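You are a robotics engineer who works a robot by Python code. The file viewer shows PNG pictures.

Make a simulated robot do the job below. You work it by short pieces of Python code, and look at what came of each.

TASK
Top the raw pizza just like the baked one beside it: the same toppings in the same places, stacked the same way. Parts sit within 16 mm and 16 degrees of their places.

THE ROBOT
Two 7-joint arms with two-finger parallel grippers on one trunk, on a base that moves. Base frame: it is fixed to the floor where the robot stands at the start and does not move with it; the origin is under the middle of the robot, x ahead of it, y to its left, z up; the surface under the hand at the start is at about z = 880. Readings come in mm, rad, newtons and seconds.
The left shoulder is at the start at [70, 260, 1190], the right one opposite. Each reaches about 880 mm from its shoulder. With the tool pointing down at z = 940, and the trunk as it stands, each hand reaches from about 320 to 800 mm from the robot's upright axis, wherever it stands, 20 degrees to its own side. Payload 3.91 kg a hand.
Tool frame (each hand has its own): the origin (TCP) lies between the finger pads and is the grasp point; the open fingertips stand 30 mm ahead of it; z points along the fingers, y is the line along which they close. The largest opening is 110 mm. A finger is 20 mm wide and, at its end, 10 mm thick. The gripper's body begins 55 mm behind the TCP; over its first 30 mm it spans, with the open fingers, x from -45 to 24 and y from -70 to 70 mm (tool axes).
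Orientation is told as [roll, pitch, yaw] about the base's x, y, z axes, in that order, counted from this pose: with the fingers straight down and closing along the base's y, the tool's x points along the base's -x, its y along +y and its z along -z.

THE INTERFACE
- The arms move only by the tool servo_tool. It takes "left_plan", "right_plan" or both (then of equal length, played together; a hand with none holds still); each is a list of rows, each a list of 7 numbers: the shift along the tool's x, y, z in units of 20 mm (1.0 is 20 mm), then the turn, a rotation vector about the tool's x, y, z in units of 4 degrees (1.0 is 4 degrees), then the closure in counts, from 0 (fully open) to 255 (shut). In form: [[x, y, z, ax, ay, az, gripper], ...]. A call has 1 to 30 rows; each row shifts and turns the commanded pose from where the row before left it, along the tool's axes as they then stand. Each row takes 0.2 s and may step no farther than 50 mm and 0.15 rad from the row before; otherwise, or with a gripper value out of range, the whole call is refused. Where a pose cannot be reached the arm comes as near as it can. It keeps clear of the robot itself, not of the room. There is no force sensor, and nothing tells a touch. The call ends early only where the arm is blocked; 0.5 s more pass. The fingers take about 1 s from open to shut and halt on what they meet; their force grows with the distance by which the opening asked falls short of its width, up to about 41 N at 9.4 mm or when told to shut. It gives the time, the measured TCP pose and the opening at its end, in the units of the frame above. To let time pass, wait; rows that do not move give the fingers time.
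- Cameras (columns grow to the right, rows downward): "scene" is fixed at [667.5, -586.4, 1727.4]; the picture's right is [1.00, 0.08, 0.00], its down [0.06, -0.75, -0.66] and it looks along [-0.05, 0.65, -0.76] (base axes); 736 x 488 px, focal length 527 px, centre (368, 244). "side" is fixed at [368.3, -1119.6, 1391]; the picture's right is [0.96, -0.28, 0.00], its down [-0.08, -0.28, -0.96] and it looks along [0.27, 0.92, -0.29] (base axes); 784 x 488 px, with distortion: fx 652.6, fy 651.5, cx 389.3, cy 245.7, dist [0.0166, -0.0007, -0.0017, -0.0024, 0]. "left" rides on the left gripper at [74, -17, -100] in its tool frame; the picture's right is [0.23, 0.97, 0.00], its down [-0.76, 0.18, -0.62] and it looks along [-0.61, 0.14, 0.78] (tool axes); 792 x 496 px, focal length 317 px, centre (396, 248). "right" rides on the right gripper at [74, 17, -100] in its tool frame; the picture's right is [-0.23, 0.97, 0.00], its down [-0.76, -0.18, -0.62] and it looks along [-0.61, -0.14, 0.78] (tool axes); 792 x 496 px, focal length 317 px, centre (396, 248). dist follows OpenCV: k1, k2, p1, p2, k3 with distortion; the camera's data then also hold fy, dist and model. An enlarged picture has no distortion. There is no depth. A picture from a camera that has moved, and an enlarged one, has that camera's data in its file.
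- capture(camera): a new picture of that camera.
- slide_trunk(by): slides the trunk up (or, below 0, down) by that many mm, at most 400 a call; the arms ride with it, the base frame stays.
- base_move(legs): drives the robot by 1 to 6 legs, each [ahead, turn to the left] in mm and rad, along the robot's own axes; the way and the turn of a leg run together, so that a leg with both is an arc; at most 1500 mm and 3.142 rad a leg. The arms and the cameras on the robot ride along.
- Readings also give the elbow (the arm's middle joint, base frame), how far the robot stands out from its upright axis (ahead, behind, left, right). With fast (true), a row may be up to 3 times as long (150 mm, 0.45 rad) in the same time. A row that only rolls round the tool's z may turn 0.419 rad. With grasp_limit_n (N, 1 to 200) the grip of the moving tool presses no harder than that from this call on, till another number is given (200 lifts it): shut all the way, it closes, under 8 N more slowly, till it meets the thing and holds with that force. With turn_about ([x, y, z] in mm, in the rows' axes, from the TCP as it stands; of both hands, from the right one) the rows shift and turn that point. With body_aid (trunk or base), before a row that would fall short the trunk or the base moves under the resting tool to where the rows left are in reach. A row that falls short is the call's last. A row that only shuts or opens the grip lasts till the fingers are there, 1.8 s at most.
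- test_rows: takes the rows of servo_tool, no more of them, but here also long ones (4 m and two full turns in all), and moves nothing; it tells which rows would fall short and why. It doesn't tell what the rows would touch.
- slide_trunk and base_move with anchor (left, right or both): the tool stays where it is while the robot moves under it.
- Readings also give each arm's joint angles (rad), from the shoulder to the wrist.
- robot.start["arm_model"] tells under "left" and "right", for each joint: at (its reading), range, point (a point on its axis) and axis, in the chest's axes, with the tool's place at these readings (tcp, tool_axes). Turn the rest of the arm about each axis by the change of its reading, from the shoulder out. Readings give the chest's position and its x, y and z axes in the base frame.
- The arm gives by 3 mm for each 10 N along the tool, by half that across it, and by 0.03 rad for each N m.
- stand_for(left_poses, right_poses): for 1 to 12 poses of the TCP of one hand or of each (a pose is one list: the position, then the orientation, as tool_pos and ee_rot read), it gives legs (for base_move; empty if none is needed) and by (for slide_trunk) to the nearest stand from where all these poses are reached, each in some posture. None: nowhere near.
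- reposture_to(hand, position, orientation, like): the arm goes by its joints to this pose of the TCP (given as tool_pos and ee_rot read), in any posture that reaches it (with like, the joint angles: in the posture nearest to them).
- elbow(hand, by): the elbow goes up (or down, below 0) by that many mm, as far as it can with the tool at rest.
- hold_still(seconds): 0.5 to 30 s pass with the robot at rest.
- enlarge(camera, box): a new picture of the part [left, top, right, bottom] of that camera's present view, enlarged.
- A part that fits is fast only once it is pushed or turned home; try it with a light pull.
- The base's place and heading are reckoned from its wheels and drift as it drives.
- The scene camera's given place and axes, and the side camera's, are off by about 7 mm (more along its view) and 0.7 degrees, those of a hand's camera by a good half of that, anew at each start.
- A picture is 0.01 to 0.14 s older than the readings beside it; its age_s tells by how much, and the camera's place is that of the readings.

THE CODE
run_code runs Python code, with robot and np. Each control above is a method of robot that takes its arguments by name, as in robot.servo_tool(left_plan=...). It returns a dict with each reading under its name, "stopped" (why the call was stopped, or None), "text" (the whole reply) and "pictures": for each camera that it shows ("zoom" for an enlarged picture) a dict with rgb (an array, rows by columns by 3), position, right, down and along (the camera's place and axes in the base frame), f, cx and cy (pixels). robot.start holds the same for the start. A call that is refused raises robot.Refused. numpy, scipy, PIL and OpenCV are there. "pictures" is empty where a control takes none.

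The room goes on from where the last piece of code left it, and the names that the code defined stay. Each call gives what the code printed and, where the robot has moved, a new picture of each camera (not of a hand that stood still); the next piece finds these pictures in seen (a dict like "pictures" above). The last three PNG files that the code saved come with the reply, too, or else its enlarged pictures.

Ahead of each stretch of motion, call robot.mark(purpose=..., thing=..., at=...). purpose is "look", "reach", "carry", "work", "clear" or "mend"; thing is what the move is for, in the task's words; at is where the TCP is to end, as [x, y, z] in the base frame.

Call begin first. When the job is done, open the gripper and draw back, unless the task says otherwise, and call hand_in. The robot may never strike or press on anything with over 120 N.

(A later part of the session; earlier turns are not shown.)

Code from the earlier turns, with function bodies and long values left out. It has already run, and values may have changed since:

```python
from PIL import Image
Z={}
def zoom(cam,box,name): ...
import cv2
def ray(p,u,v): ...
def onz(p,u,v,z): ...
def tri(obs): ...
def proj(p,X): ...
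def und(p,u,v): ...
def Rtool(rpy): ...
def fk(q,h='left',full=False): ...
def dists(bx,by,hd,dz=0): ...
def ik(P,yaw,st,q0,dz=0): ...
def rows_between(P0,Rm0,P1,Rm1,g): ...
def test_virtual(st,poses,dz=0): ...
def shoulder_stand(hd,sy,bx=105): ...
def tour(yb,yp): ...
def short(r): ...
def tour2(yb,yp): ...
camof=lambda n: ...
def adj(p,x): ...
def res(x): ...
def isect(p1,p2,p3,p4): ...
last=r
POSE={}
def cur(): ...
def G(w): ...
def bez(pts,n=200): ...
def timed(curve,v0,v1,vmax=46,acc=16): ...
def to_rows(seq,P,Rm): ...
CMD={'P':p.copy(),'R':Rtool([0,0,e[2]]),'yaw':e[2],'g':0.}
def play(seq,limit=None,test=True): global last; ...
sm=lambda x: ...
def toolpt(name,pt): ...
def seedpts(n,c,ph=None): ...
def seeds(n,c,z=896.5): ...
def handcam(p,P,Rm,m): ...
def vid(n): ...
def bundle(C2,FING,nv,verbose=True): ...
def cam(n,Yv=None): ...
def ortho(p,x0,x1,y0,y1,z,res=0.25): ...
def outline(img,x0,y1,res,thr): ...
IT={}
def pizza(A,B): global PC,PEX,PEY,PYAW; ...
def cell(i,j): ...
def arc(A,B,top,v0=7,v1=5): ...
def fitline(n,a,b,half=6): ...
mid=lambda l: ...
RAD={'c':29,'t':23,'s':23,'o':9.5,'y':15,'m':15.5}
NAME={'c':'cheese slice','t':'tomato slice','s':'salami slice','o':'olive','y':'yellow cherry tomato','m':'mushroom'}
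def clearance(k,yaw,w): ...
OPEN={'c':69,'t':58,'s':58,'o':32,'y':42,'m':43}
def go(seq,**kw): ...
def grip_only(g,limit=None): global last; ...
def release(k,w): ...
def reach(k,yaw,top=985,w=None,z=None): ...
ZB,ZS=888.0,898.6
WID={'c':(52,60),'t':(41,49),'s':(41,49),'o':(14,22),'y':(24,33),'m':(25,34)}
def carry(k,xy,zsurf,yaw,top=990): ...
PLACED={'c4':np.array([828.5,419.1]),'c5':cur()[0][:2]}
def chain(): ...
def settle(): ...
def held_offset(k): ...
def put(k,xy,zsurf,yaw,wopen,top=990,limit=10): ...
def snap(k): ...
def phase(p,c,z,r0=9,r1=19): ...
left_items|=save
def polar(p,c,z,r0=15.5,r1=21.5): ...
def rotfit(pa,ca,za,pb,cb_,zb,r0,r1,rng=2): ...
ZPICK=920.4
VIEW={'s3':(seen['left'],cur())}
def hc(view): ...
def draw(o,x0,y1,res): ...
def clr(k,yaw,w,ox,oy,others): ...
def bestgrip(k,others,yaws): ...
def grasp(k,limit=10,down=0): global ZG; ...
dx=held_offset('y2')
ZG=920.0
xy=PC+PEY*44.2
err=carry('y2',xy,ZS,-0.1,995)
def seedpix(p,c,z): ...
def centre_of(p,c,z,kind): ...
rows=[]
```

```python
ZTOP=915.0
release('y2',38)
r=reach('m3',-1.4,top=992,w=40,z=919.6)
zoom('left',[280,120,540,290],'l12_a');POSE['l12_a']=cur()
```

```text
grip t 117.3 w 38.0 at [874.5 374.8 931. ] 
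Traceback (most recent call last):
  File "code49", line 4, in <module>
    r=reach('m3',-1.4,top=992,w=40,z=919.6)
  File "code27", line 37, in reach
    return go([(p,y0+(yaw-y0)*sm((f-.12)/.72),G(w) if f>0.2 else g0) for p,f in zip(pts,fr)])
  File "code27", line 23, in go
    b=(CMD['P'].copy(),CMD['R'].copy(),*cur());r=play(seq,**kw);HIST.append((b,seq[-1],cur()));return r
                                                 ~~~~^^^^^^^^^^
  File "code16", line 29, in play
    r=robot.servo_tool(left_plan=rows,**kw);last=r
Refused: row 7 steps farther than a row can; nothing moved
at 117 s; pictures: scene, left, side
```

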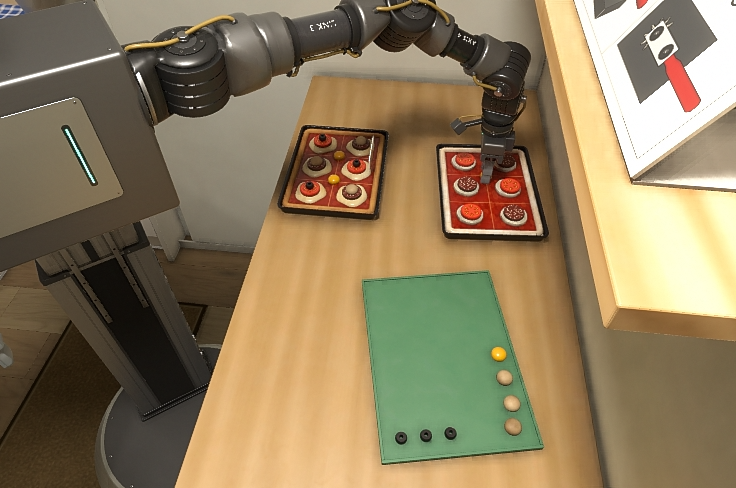

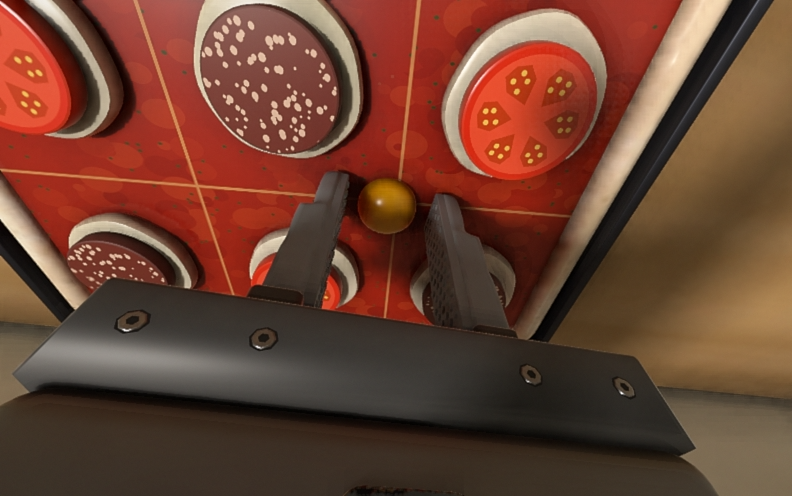

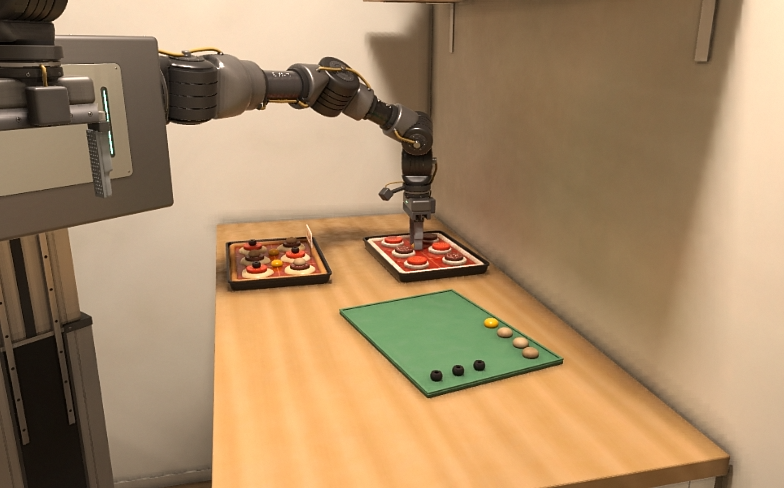

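```python
def yaws(fr,y0,y1):
    f0=np.r_[0,fr];s=np.clip((f0-0.08)/0.80,0,1)
    s=0.75*s+0.25*sm(s)
    out=y0+(y1-y0)*s
    assert np.abs(np.diff(out)).max()<0.147,np.abs(np.diff(out)).max()
    return out[1:]
def reach(k,yaw,top=985,w=None,z=None):
    w=w or OPEN[k[0]];T=np.r_[IT[k],z or ZPICK];settle()
    robot.mark(purpose='reach',thing=NAME[k[0]],at=T.tolist())
    pts,fr=arc(CMD['P'],T,top,v0=6,v1=2.5);g0=CMD['g']
    return go([(p,y,G(w) if f>0.2 else g0) for p,f,y in zip(pts,fr,yaws(fr,CMD['yaw'],yaw))])
def carry(k,xy,zsurf,yaw,top=990):
    T=np.r_[xy,zsurf+ZG-ZB+0.2];w0=last['left_gripper_width'];settle()
    robot.mark(purpose='carry',thing=NAME[k[0]],at=T.tolist())
    pts,fr=arc(CMD['P'],T,top,v0=6,v1=2.5)
    r=go([(p,y,255) for p,y in zip(pts,yaws(fr,CMD['yaw'],yaw))])
    if abs(r['left_gripper_width']-w0)>2.5: raise RuntimeError('width changed')
    return cur()[0]-T
r=reach('m3',-1.35,top=992,w=41,z=919.6)
zoom('left',[280,120,540,290],'l12_a');POSE['l12_a']=cur()
```

```text
t 121.1 rows 17 at [ 878.4 -229.3  921. ] err [-0.  -1.4  1.4] rot mrad [3. 0. 0.] w 40.6 q [1.41, 0.46, -2.14, 0.4, -1.15, 0.51, 1.26] elb [675.6, -102.5, 1246.6] chest z 1319.0 
l12_a (496, 792, 3) {'position': array([ 843.9, -160.9, 1020.9]), 'right': array([0.9, 0.4, 0. ]), 'down': array([ 0.3, -0.7,  0.6]), 'along': array([ 0.3, -0.6, -0.8]), 'f': 926.1, 'cx': 355.2, 'cy': 373.5, 'age_s': 0.027}
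at 121 s; pictures: scene, left, side, l12_a.png
```

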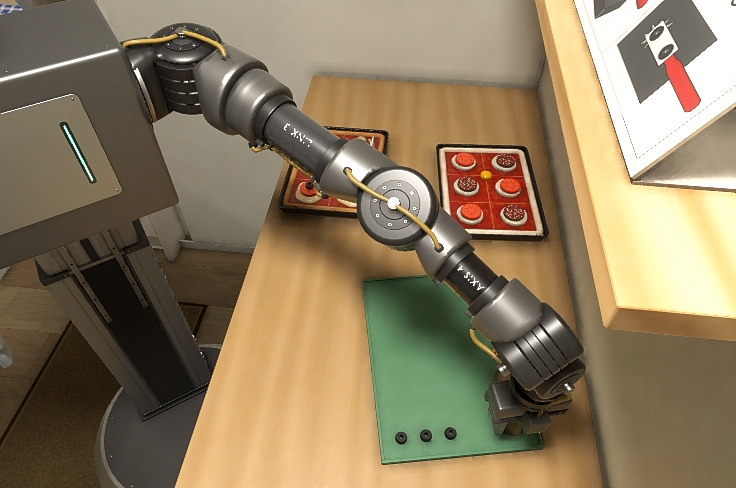

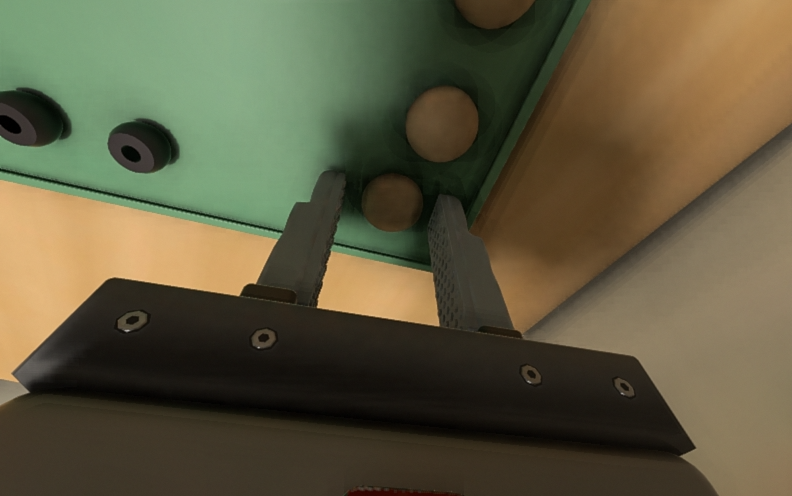

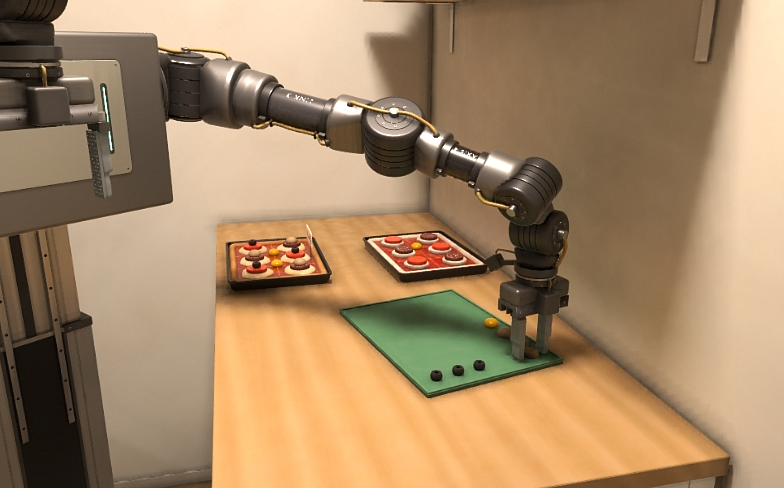

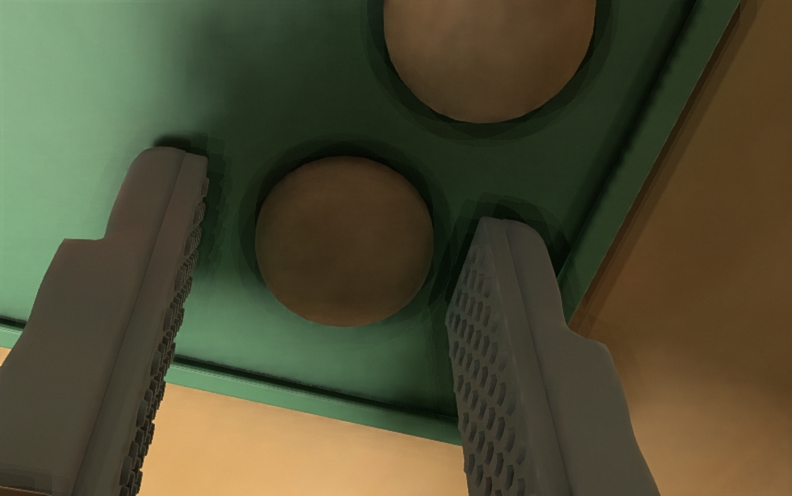

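```python
VIEW['m3']=(seen['left'],cur())
h=hc(VIEW['m3']);print('m2',onz(h,442.5,124,892.5),IT['m2'],'m3',onz(h,392,202.5,893),IT['m3'])
h=hc(VIEW['t3']);print('m1',onz(h,570,230,894),IT['m1'],'y1',onz(h,678.5,183.5,894),IT['y1'],'o3',onz(h,255.5,148,900.2),IT['o3'],'o2',onz(h,155,45,900.2),IT['o2'])
h=hc(VIEW['s3']);print('o1',onz(h,150,146.5,900.2),IT['o1'],'o2',onz(h,233.5,219.5,900.2))
k='m3';yaw=-0.9;dx=held_offset(k);grasp(k,8,1.2);print(dx,ZG);ex=np.array([np.cos(yaw),np.sin(yaw)])
ZG=max(ZG,919.7)
xy=cell(1,1)+[-1.0,0]
err=carry(k,xy-0.8*dx*ex,ZTOP,yaw,1000);PLACED[k]=cur()[0][:2]+dx*ex;print(PLACED[k],cell(1,1),err)
zoom('side',[395,210,465,255],'d13_a')
```

```text
m2 [ 882.  -187.8  892.5] [ 880.9 -187.8] m3 [ 879.3 -227.6  893. ] [ 878.4 -227.9]
m1 [ 872.9 -141.8  894. ] [ 873.1 -141.5] y1 [866.5 -97.3 894. ] [867.2 -96.3] o3 [ 778.3 -247.7  900.2] [ 776.1 -246.7] o2 [ 738.9 -254.5  900.2] [ 736.5 -253.4]
o1 [ 699.2 -260.3  900.2] [ 697.3 -260.1] o2 [ 737.6 -253.1  900.2]
t 122.3 rows 2 at [ 878.2 -228.3  920.7] err [-0.2 -0.4  2.3] rot mrad [1. 1. 1.] w 26.4 q [1.41, 0.46, -2.14, 0.39, -1.14, 0.52, 1.26] elb [673.1, -103.7, 1245.4] chest z 1319.0 
-1.3433167467652996 919.5333333333333
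t 126.9 rows 18 at [922.7 417.1 947.1] err [ 0.3 -2.6  0.2] rot mrad [-2. -2.  3.] w 26.1 q [0.89, 1.44, -2.17, 0.39, -0.57, 1.01, 1.2] elb [684.3, 266.7, 1254.9] chest z 1316.9 
[921.9 418.2] [922.7 420.5] [ 0.3 -2.6  0.2]
d13_a (488, 784, 3) {'position': array([  368.3, -1119.6,  1391. ]), 'right': array([ 1. , -0.3,  0. ]), 'down': array([-0.1, -0.3, -1. ]), 'along': array([ 0.3,  0.9, -0.3]), 'f': 7067.2, 'cx': -48.9, 'cy': 387.1, 'age_s': 0.026}
at 127 s; pictures: scene, left, side, d13_a.png
```

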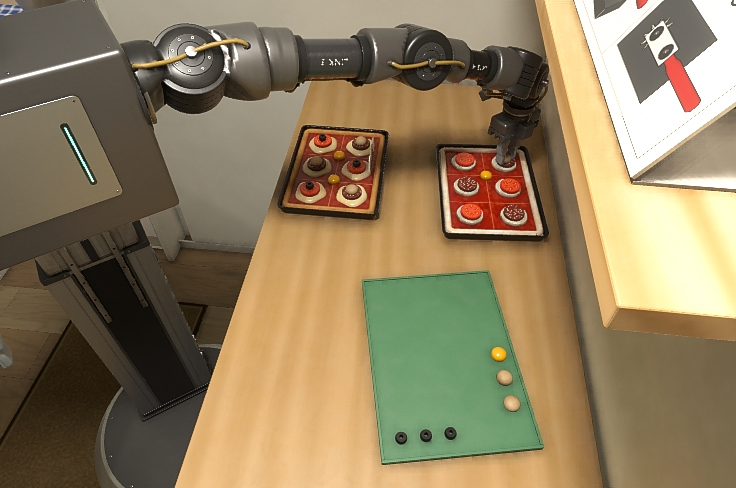

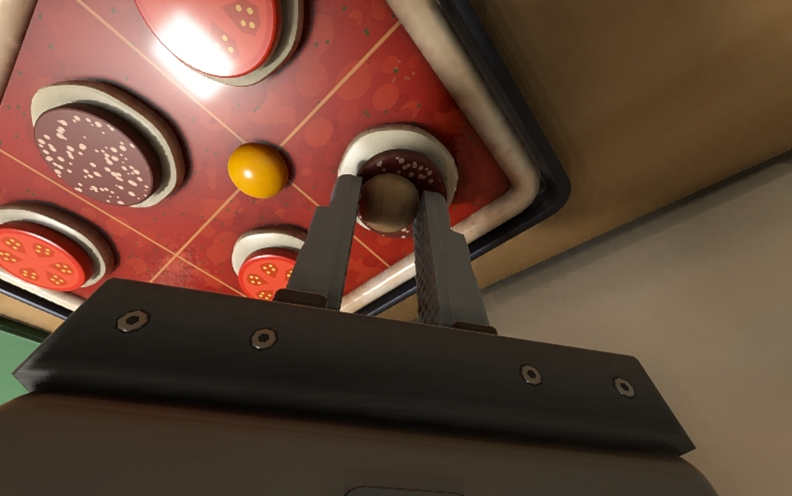

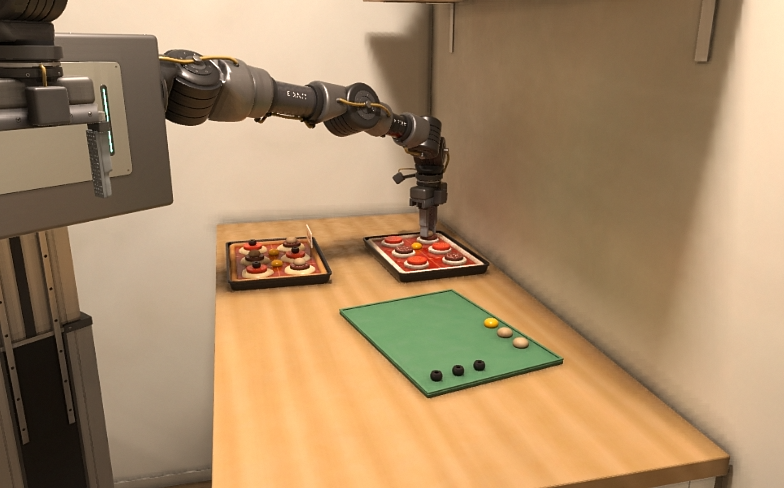

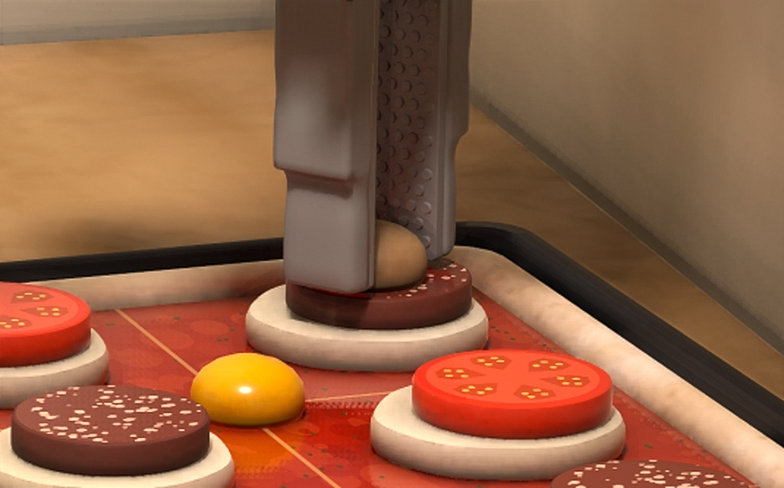

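```python
RAD.update(m=14.2,y=13.7)
IT['m2']=np.array([881.3,-187.8]);IT['m1']=np.array([873.2,-141.6]);IT['y1']=np.array([867.0,-96.6])
for k in ('o1','o2','o3'): IT[k]=IT[k]+[1.3,-0.3]
g=bestgrip('m2',['m1','y1'],np.arange(-0.8,0.05,0.025));print(g,[(y,round(clr('m2',y,37,0,0,['m1','y1']),1)) for y in (-0.5,-0.45,-0.4,-0.35,-0.3)])
release('m3',37)
r=reach('m2',-0.4,top=1000,w=37,z=919.4)
zoom('left',[280,120,540,290],'l14_a');POSE['l14_a']=cur()
```

```text
(np.float64(3.76), np.float64(-0.35), 36.4, 0, 0) [(-0.5, np.float64(1.2)), (-0.45, np.float64(2.0)), (-0.4, np.float64(3.0)), (-0.35, np.float64(3.6)), (-0.3, np.float64(3.0))]
grip t 127.9 w 37.3 at [923.7 418.  945.2] 
t 131.7 rows 17 at [ 881.  -186.6  918.8] err [-0.3  1.2 -0.6] rot mrad [ 1. -1.  1.] w 37.3 q [1.43, 0.66, -1.94, 0.68, -1.18, 0.27, 2.22] elb [709.3, -38.8, 1257.8] chest z 1316.5 
l14_a (496, 792, 3) {'position': array([ 806.7, -174. , 1018.2]), 'right': array([0.2, 1. , 0. ]), 'down': array([ 0.8, -0.1,  0.6]), 'along': array([ 0.6, -0.1, -0.8]), 'f': 926.1, 'cx': 355.2, 'cy': 373.5, 'age_s': 0.032}
at 132 s; pictures: scene, left, side, l14_a.png
```

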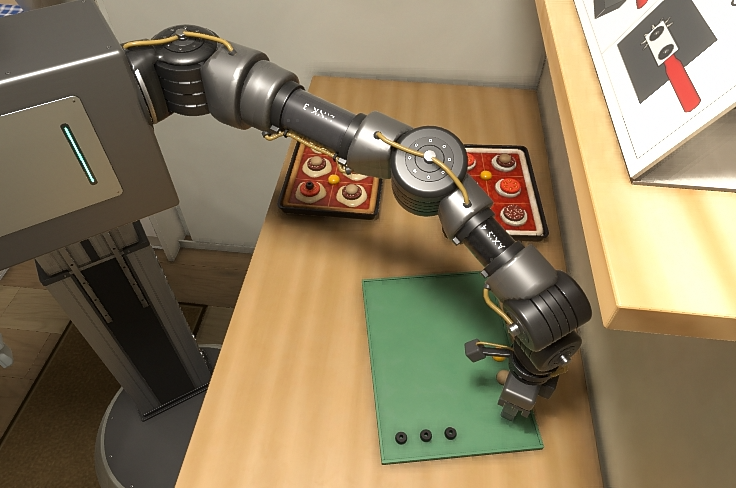

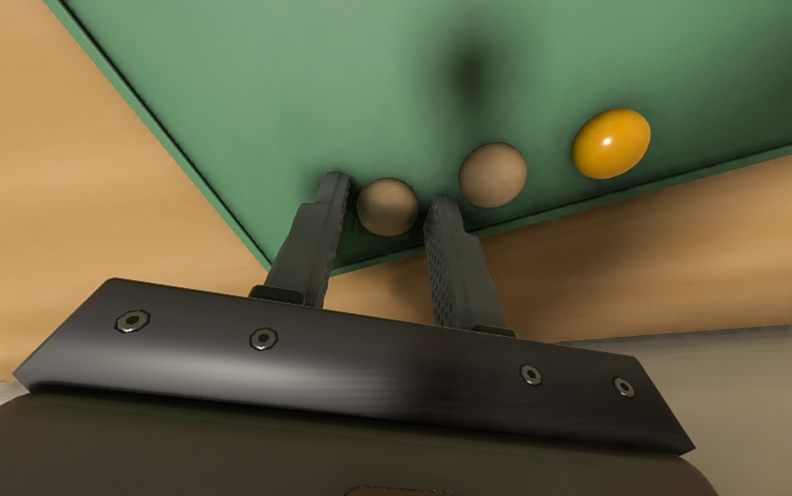

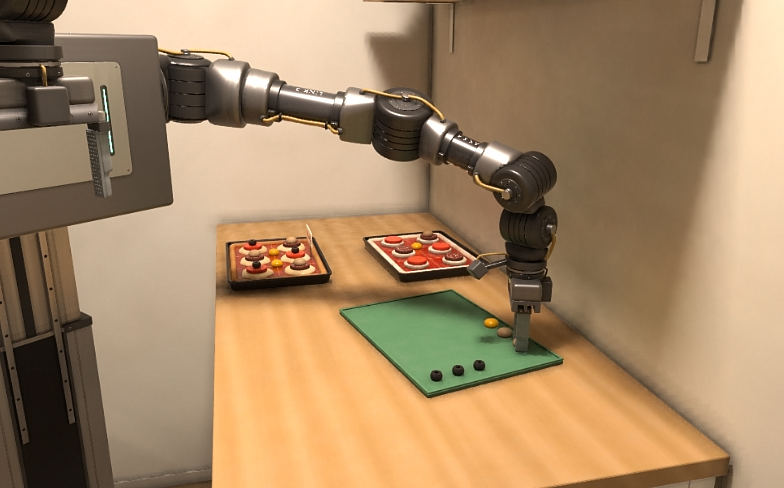

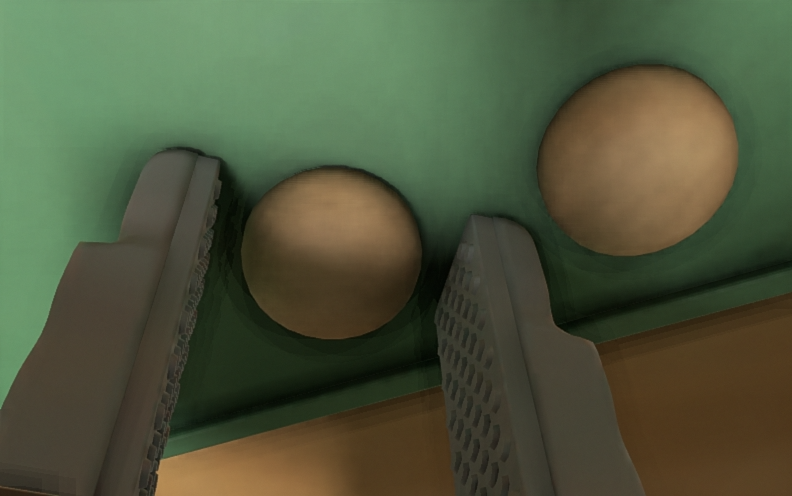

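```python
VIEW['m2']=(seen['left'],cur());h=hc(VIEW['m2'])
print('m1',onz(h,493,174.5,893.3),'y1',onz(h,611.5,144,893.5),'m2',onz(h,387.5,207,893.3))
print([(y,round(clr('m1',y,36.5,0,0,['y1']),1)) for y in (-0.5,-0.45,-0.4,-0.35,-0.3)])
WID.update(m=(23,32),y=(23,32))
put('m2',cell(-1,0),ZTOP+0.3,-0.4,37,top=1000,limit=8);snap('m2')
r=reach('m1',-0.38,top=998,w=36.5,z=919.7)
zoom('left',[280,120,540,290],'l15_a');POSE['l15_a']=cur()
```

```text
m1 [ 872.4 -140.7  893.3] y1 [866.9 -95.3 893.5] m2 [ 880.6 -187.1  893.3]
[(-0.5, np.float64(1.5)), (-0.45, np.float64(2.4)), (-0.4, np.float64(3.1)), (-0.35, np.float64(2.4)), (-0.3, np.float64(1.8))]
grip t 133.1 w 26.7 at [ 882.2 -187.8  918. ] 
t 136.6 rows 15 at [828.6 332.6 944.3] err [-0.4  2.1 -1.8] rot mrad [ 0. -1.  1.] w 26.7 q [1.4, 1.84, -1.94, 1.32, -1.06, 0.17, 1.64] elb [619.6, 365.4, 1318.3] chest z 1316.9 
m2 placed at [829.3 332.3] aim [829.5 330.2] dz -1.8
grip t 137.2 w 36.8 at [828.6 332.9 944.1] 
t 140.5 rows 14 at [ 872.9 -140.2  920.4] err [-0.3  1.4  0.7] rot mrad [3. 2. 2.] w 36.7 q [1.43, 0.85, -1.88, 0.96, -1.18, 0.15, 2.3] elb [728.7, 28.7, 1271.0] chest z 1319.0 
l15_a (496, 792, 3) {'position': array([ 796.4, -127.8, 1018.1]), 'right': array([0.2, 1. , 0. ]), 'down': array([ 0.8, -0.1,  0.6]), 'along': array([ 0.6, -0.1, -0.8]), 'f': 926.1, 'cx': 355.2, 'cy': 373.5, 'age_s': 0.043}
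at 141 s; pictures: scene, left, side, a.png, l15_a.png
```

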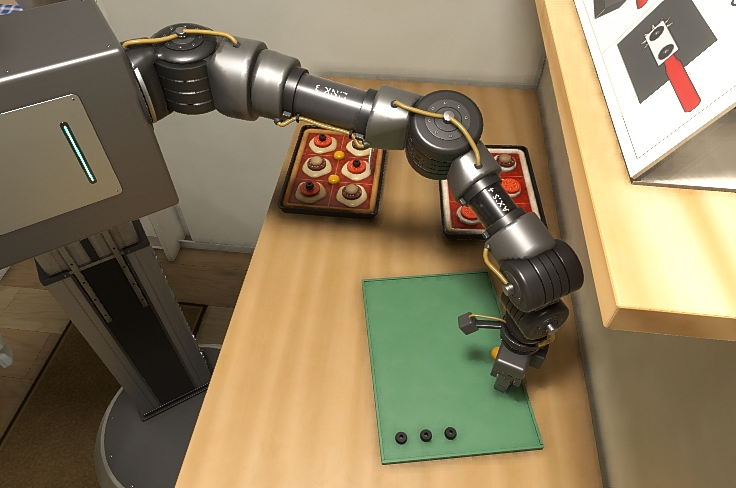

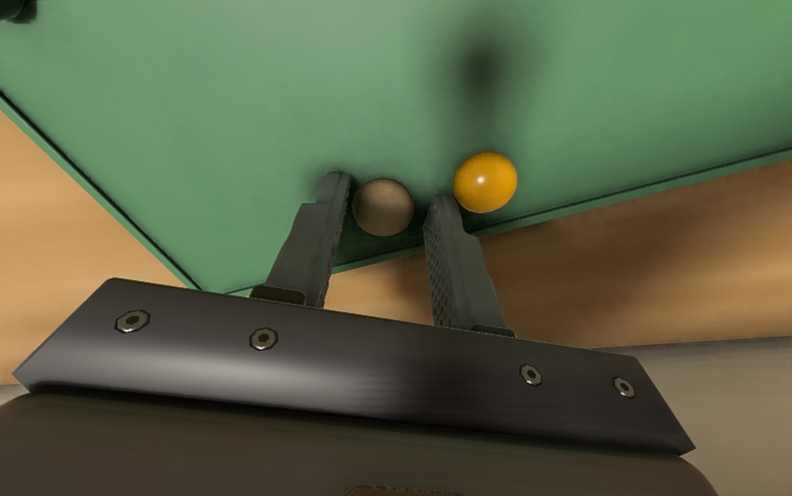

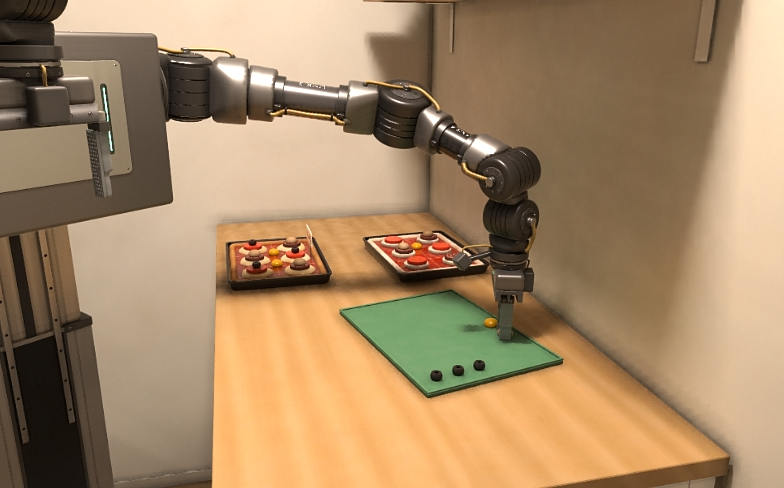

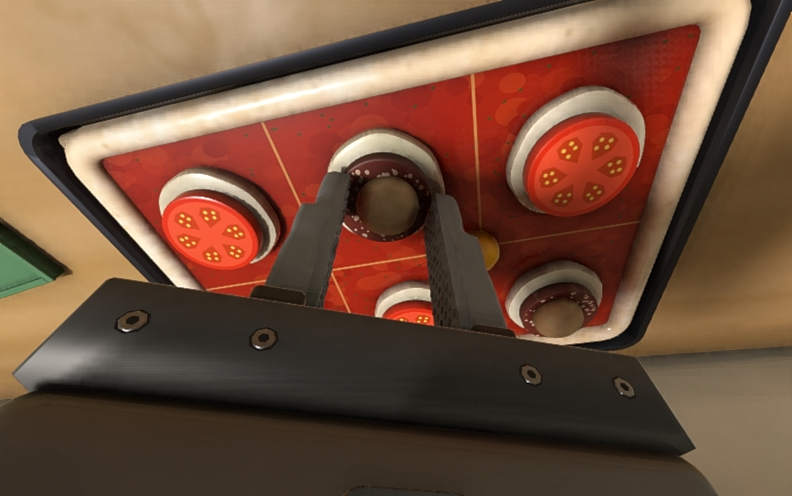

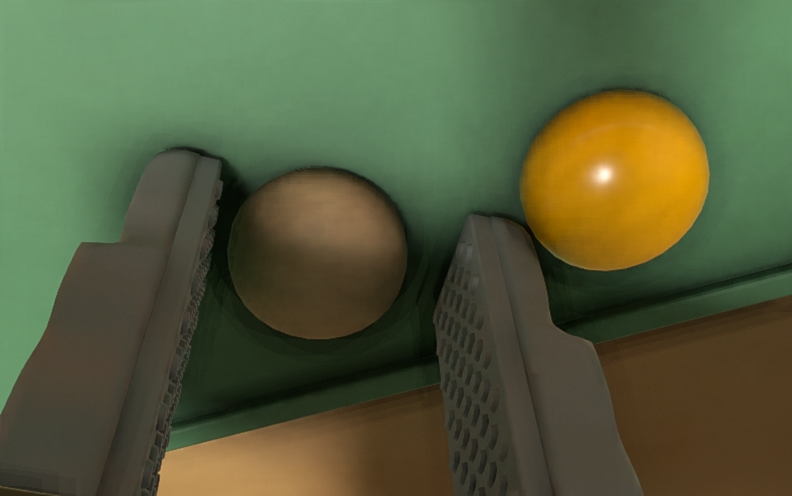

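```python
VIEW['m1']=(seen['left'],cur());h=hc(VIEW['m1'])
p=onz(h,485.5,182,893.3);print('y1',p,IT['y1']);IT['y1']=(IT['y1']+p[:2])/2
put('m1',cell(1,-1)+[-0.8,0],ZTOP+0.3,-0.4,37,top=992,limit=8);snap('m1')
r=reach('y1',-0.15,top=990,w=39,z=919.8)
```

```text
y1 [867.3 -97.  893.3] [867.  -96.6]
grip t 141.7 w 26.9 at [ 872.5 -139.9  920.5] 
t 144.7 rows 12 at [926.9 248.6 947.9] err [0.1 2.3 0.3] rot mrad [-4. -3.  1.] w 26.9 q [1.45, 1.47, -1.99, 0.87, -1.13, 0.33, 1.6] elb [699.9, 255.2, 1295.5] chest z 1314.7 
m1 placed at [927.6 248.3] aim [927.4 246. ] dz 0.3
grip t 145.4 w 36.7 at [926.5 248.7 948.3] 
t 148.1 rows 11 at [865.3 -97.  917.1] err [-1.8 -0.2 -2.7] rot mrad [-1.  1.  4.] w 38.7 q [1.45, 0.98, -1.91, 1.15, -1.15, 0.11, 2.58] elb [734.7, 77.4, 1275.9] chest z 1313.2
at 148 s; pictures: scene, left, side, a.png
```

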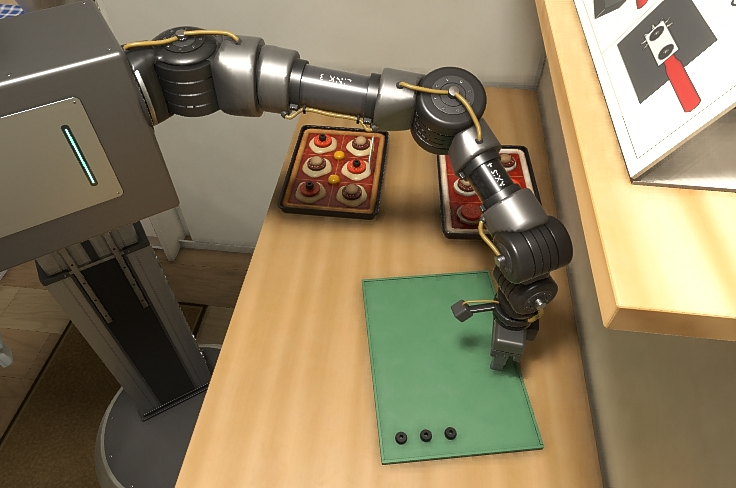

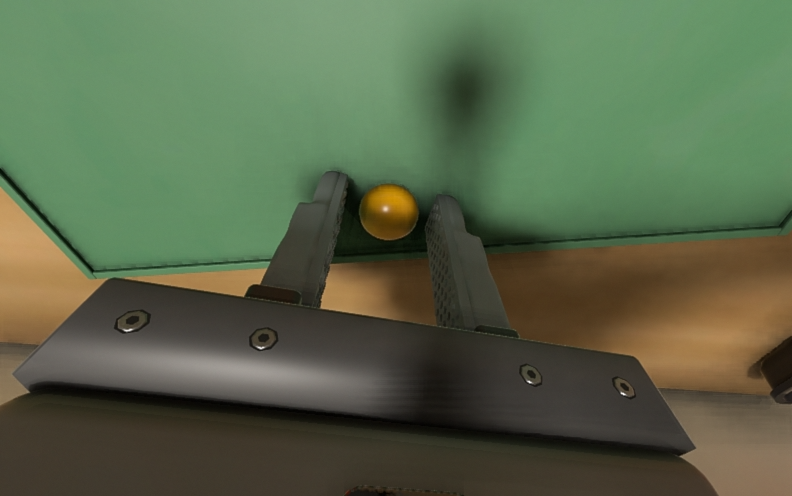

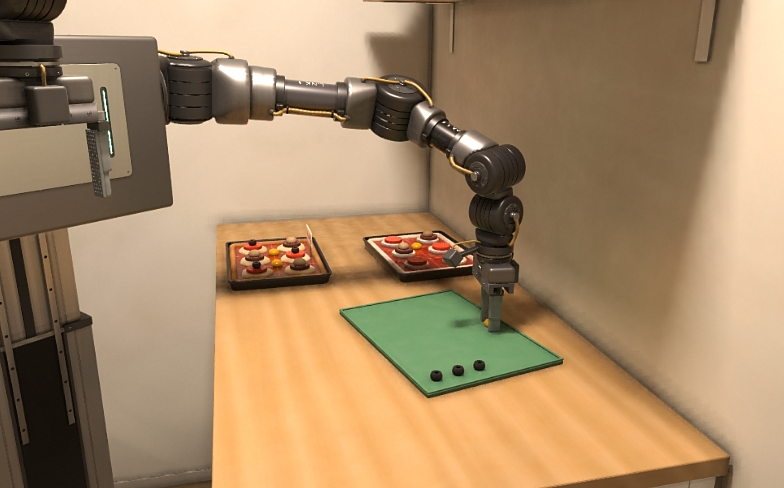

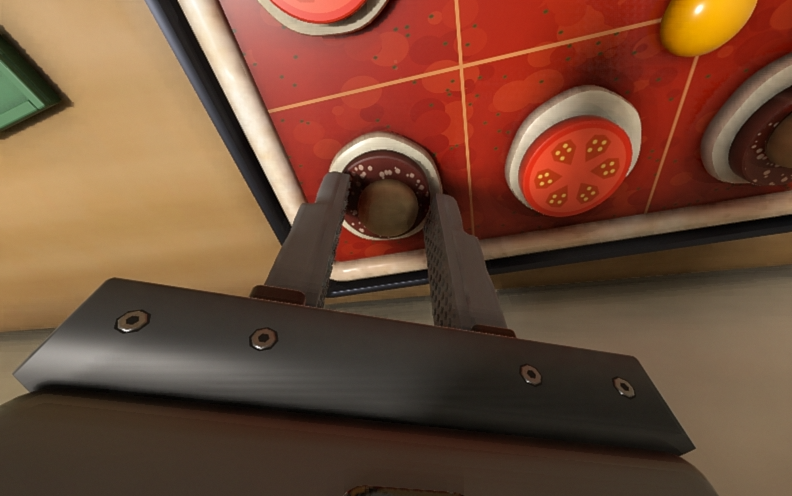

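```python
print([(y,round(clr('o3',y,30,0,0,['o2','o1']),1)) for y in (-0.5,-0.6,-0.7,-0.8,-0.9,-1.2,-1.4)])
yo=max((clr('o3',y,30,0,0,['o2','o1']),y) for y in (-0.6,-0.65,-0.7,-0.75,-0.8))[1]
put('y1',PC-PEY*44.2,ZS+0.3,-0.1,37,top=990,limit=8);snap('y1')
r=reach('o3',yo,top=993,w=30,z=921.0)
zoom('left',[280,120,540,290],'l16_a');POSE['l16_a']=cur()
```

```text
[(-0.5, np.float64(2.9)), (-0.6, np.float64(3.8)), (-0.7, 4.6), (-0.8, np.float64(4.5)), (-0.9, np.float64(3.2)), (-1.2, np.float64(3.6)), (-1.4, np.float64(4.4))]
grip t 149.4 w 25.5 at [865.3 -97.4 917.1] 
t 152.2 rows 12 at [879.3 288.8 928.6] err [ 1.9  1.1 -0.4] rot mrad [3. 0. 0.] w 25.1 q [1.42, 1.65, -2.01, 1.13, -1.03, 0.25, 1.97] elb [663.8, 312.9, 1300.6] chest z 1315.0 
y1 placed at [881.1 288.6] aim [878.9 287.6] dz -0.4
grip t 153.0 w 37.3 at [878.3 289.4 929.6] 
t 157.7 rows 16 at [ 776.8 -246.2  919.8] err [-0.6  0.8 -1.2] rot mrad [3. 1. 2.] w 31.3 q [1.45, 0.67, -1.87, 1.14, -1.2, 0.07, 2.33] elb [709.4, -40.5, 1273.1] chest z 1316.9 
l16_a (496, 792, 3) {'position': array([ 708.6, -212.1, 1019.1]), 'right': array([0.5, 0.9, 0. ]), 'down': array([ 0.7, -0.4,  0.6]), 'along': array([ 0.6, -0.3, -0.8]), 'f': 926.1, 'cx': 355.2, 'cy': 373.5, 'age_s': 0.03}
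at 158 s; pictures: scene, left, side, a.png, l16_a.png
```

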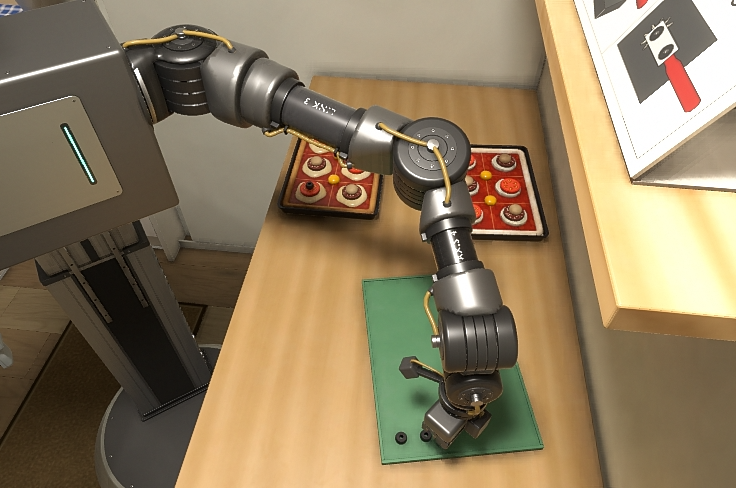

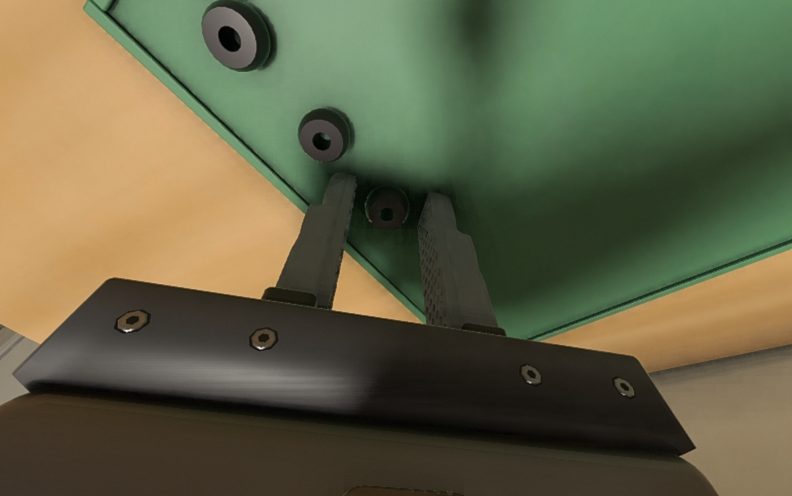

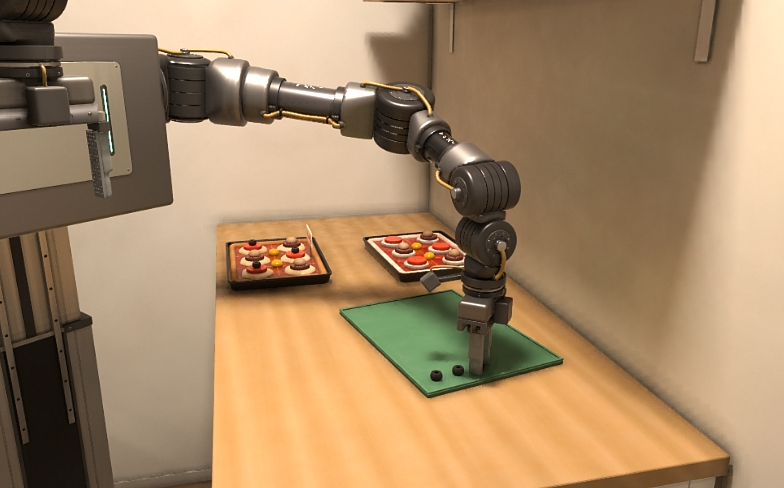

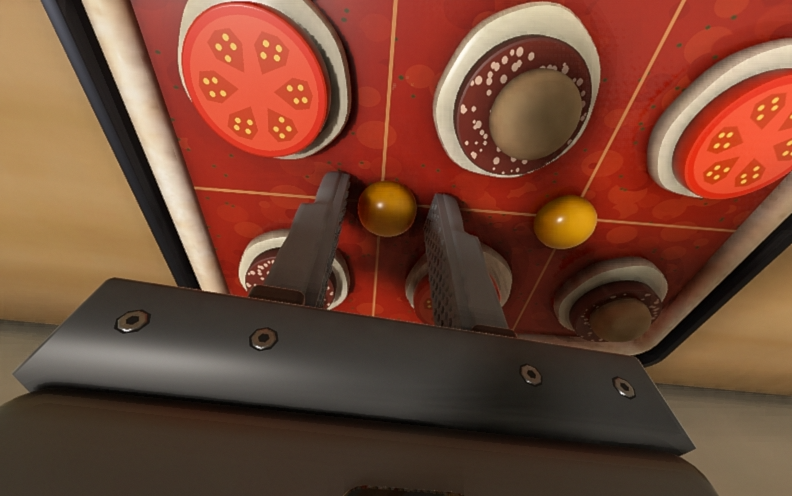

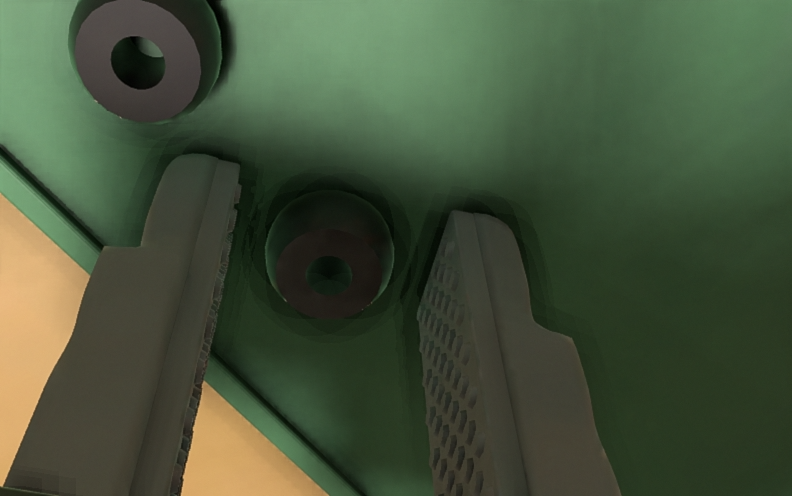

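```python
VIEW['o3']=(seen['left'],cur());h=hc(VIEW['o3'])
for k,uv in (('o2',(321.5,141)),('o1',(229.5,38.5)),('o3',(387,214.5))): print(k,onz(h,*uv,900.2),IT[k])
put('o3',cell(-1,1)+[0,-0.7],ZTOP+0.1,-0.5,31,top=1003,limit=8);snap('o3')
r=reach('o2',-0.72,top=1003,w=31,z=921.0)
```

```text
o2 [ 737.  -253.4  900.2] [ 737.8 -253.7]
o1 [ 697.7 -260.3  900.2] [ 698.6 -260.4]
o3 [ 776.4 -246.7  900.2] [ 777.4 -247. ]
grip t 159.2 w 18.8 at [ 778.6 -247.7  920.7] 
t 163.3 rows 18 at [826.5 416.9 948. ] err [ 0.5 -0.3  0.3] rot mrad [-2.  1.  2.] w 18.8 q [1.24, 1.85, -1.98, 1.1, -0.93, 0.39, 1.39] elb [616.5, 370.8, 1328.8] chest z 1313.8 
o3 placed at [827.4 416.4] aim [826.7 416.8] dz 0.3
grip t 163.8 w 30.8 at [826.8 417.9 945.3] 
t 167.8 rows 18 at [ 738.1 -254.2  920.6] err [ 0.3 -0.5 -0.4] rot mrad [1. 6. 2.] w 30.8 q [1.47, 0.67, -1.9, 1.29, -1.18, 0.03, 2.45] elb [709.1, -42.5, 1277.9] chest z 1316.7
at 168 s; pictures: scene, left, side, a.png
```

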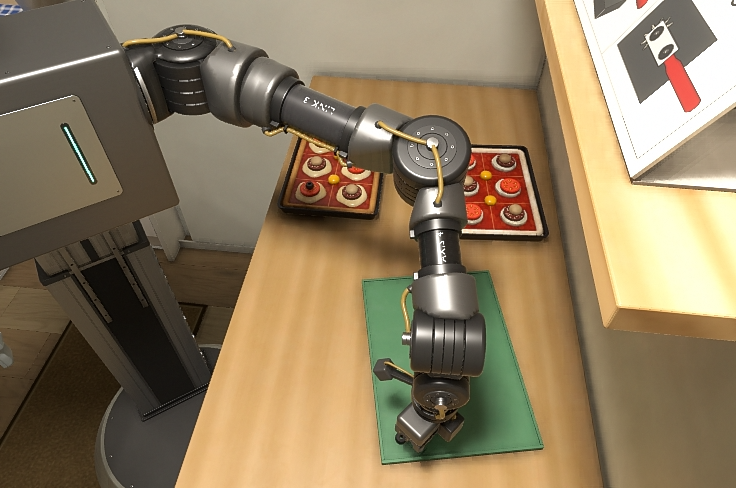

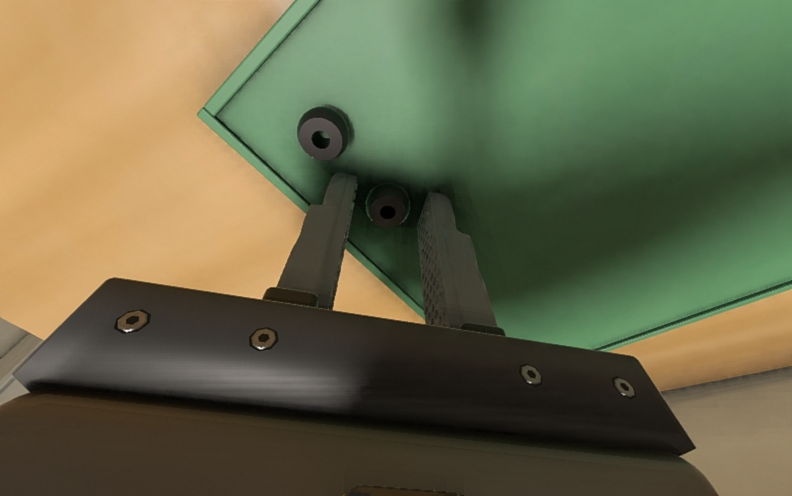

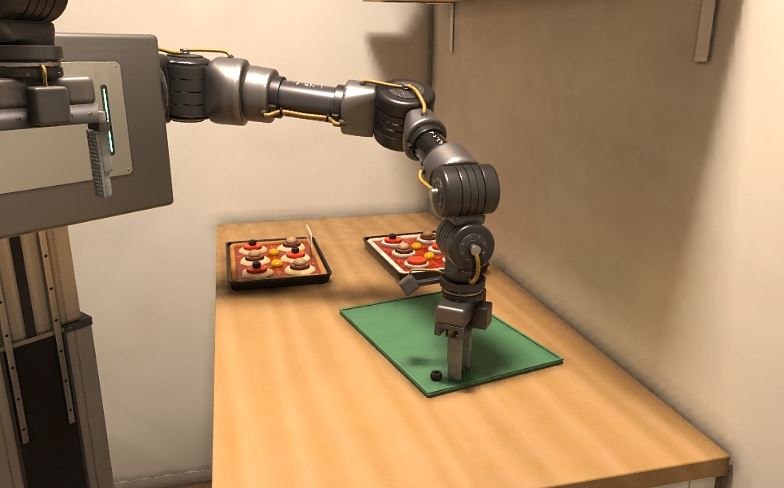

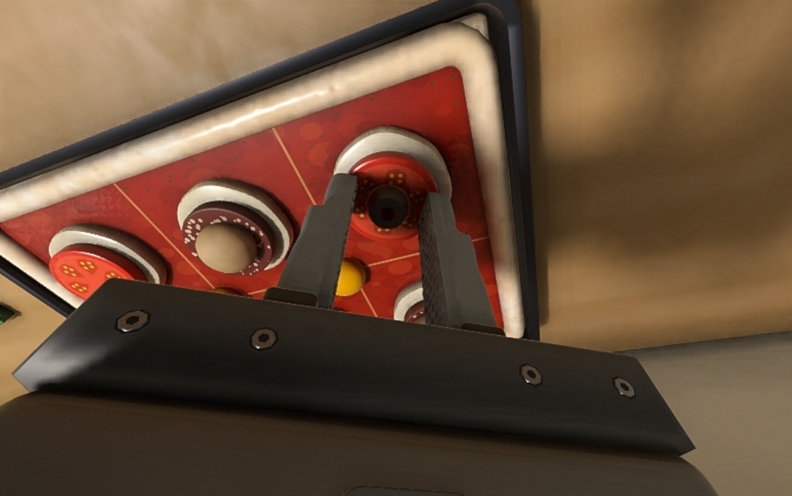

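```python
IT['o1']=np.array([698.2,-260.3]);IT['o2']=np.array([737.4,-253.6])
print([(y,round(clr('o1',y,30,0,0,[]),1)) for y in (-0.6,-0.7,-0.75,-0.8,-0.9)])
put('o2',cell(1,0)+[0,-0.8],ZTOP+0.1,-0.5,31,top=1003,limit=8);snap('o2')
r=reach('o1',-0.76,top=1003,w=31,z=921.2)
```

```text
[(-0.6, np.float64(4.0)), (-0.7, 4.6), (-0.75, 4.6), (-0.8, 4.6), (-0.9, 4.6)]
grip t 169.3 w 18.7 at [ 738.7 -253.2  920. ] 
t 173.2 rows 17 at [925.2 331.8 949.1] err [-0.9 -0.3  1.4] rot mrad [ 2. -1.  2.] w 18.7 q [1.33, 1.47, -2.08, 0.63, -1.05, 0.56, 1.35] elb [695.6, 265.1, 1283.3] chest z 1315.4 
o2 placed at [924.4 332.2] aim [925.5 332.5] dz 1.4
grip t 173.7 w 30.9 at [925.5 331.  947.7] 
t 177.8 rows 18 at [ 698.2 -258.2  921.7] err [0.  2.1 0.5] rot mrad [0. 1. 0.] w 30.9 q [1.5, 0.66, -1.92, 1.45, -1.17, -0.01, 2.57] elb [708.7, -45.8, 1283.4] chest z 1315.6
at 178 s; pictures: scene, left, side, a.png
```

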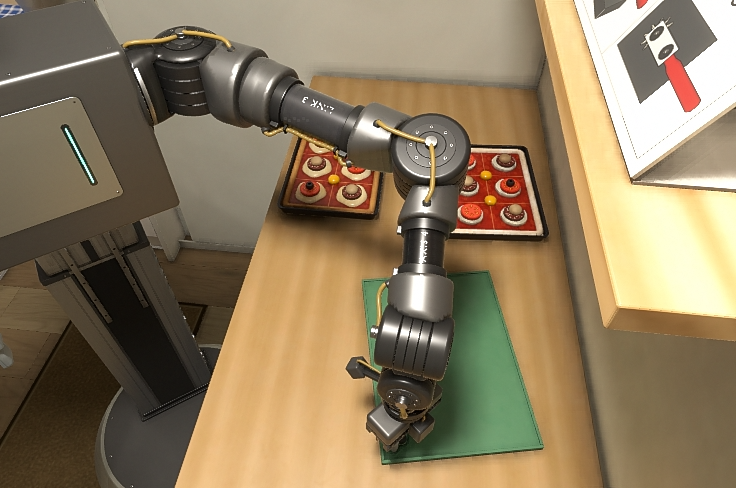

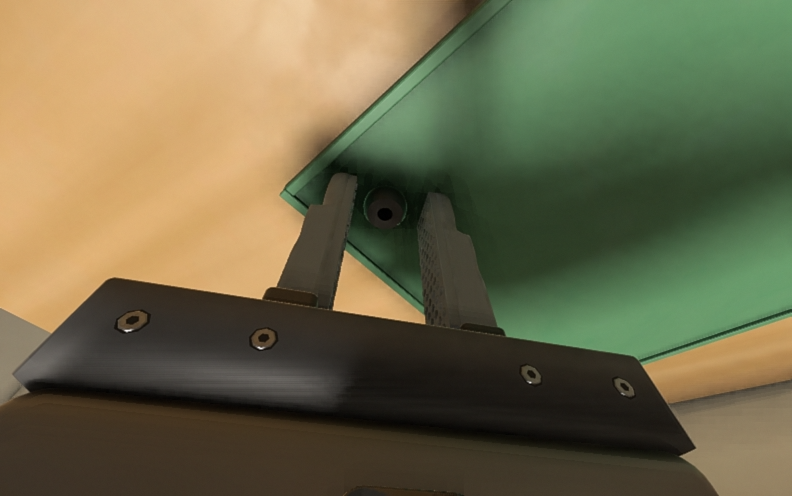

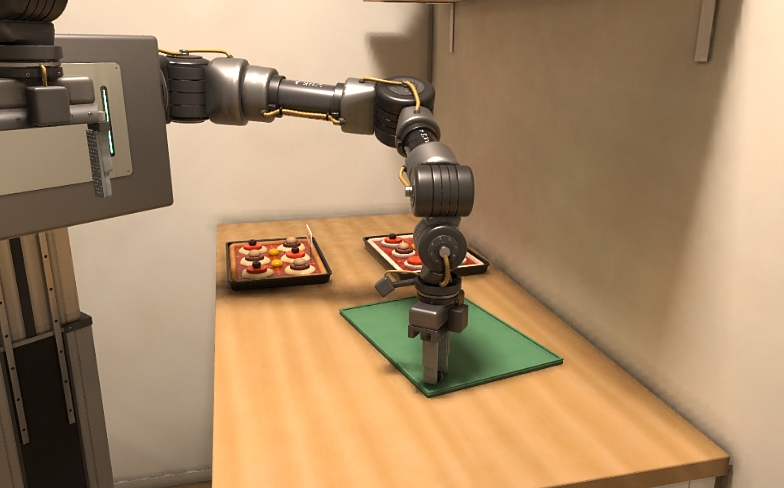

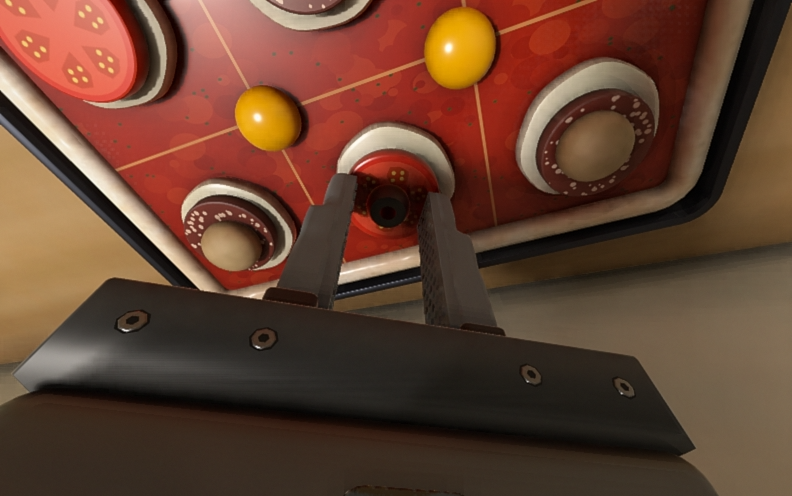

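```python
put('o1',cell(-1,-1)+[0,-1.0],ZTOP,-0.6,32,top=995,limit=8);snap('o1')
settle();A=CMD['P'].copy();E=np.array([680,30,1020.])
robot.mark(purpose='clear',thing='topped pizza',at=E.tolist())
pts,fr=timed(bez([A,A+[0,0,85],[760,140,1025],E]),6,6)
r=go([(p,y,G(32+78*sm((f-.15)/.5))) for p,f,y in zip(pts,fr,yaws(fr,CMD['yaw'],-0.7))])
zoom('scene',[425,135,560,245],'s20_a')
zoom('side',[355,215,495,300],'d20_a')
```

```text
grip t 178.9 w 19.0 at [ 698.6 -258.5  922.2] 
t 183.0 rows 15 at [831.3 244.1 949. ] err [-0.   1.5  0.2] rot mrad [-2. -5. -3.] w 19.0 q [1.51, 1.76, -1.92, 1.48, -1.16, 0.05, 1.65] elb [638.4, 346.7, 1308.2] chest z 1315.6 
o1 placed at [832.5 243.3] aim [832.3 242. ] dz 0.2
grip t 183.6 w 32.0 at [831.6 244.1 948.6] 
t 187.7 rows 9 at [ 679.5   29.5 1019. ] err [-0.5 -0.5 -1. ] rot mrad [0. 2. 4.] w 109.4 q [-0.51, 1.94, 0.03, 2.3, -0.98, -0.07, 2.63] elb [700.4, 220.4, 1419.6] chest z 1315.3 
s20_a (488, 736, 3) {'position': array([ 667.5, -586.4, 1727.4]), 'right': array([1. , 0.1, 0. ]), 'down': array([ 0.1, -0.8, -0.7]), 'along': array([-0. ,  0.7, -0.8]), 'f': 2336.9, 'cx': -184.3, 'cy': 483.6, 'age_s': 0.029}
d20_a (488, 784, 3) {'position': array([  368.3, -1119.6,  1391. ]), 'right': array([ 1. , -0.3,  0. ]), 'down': array([-0.1, -0.3, -1. ]), 'along': array([ 0.3,  0.9, -0.3]), 'f': 3652.2, 'cx': 191.8, 'cy': 177.7, 'age_s': 0.031}
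at 188 s; pictures: scene, left, side, a.png, s20_a.png, d20_a.png
```

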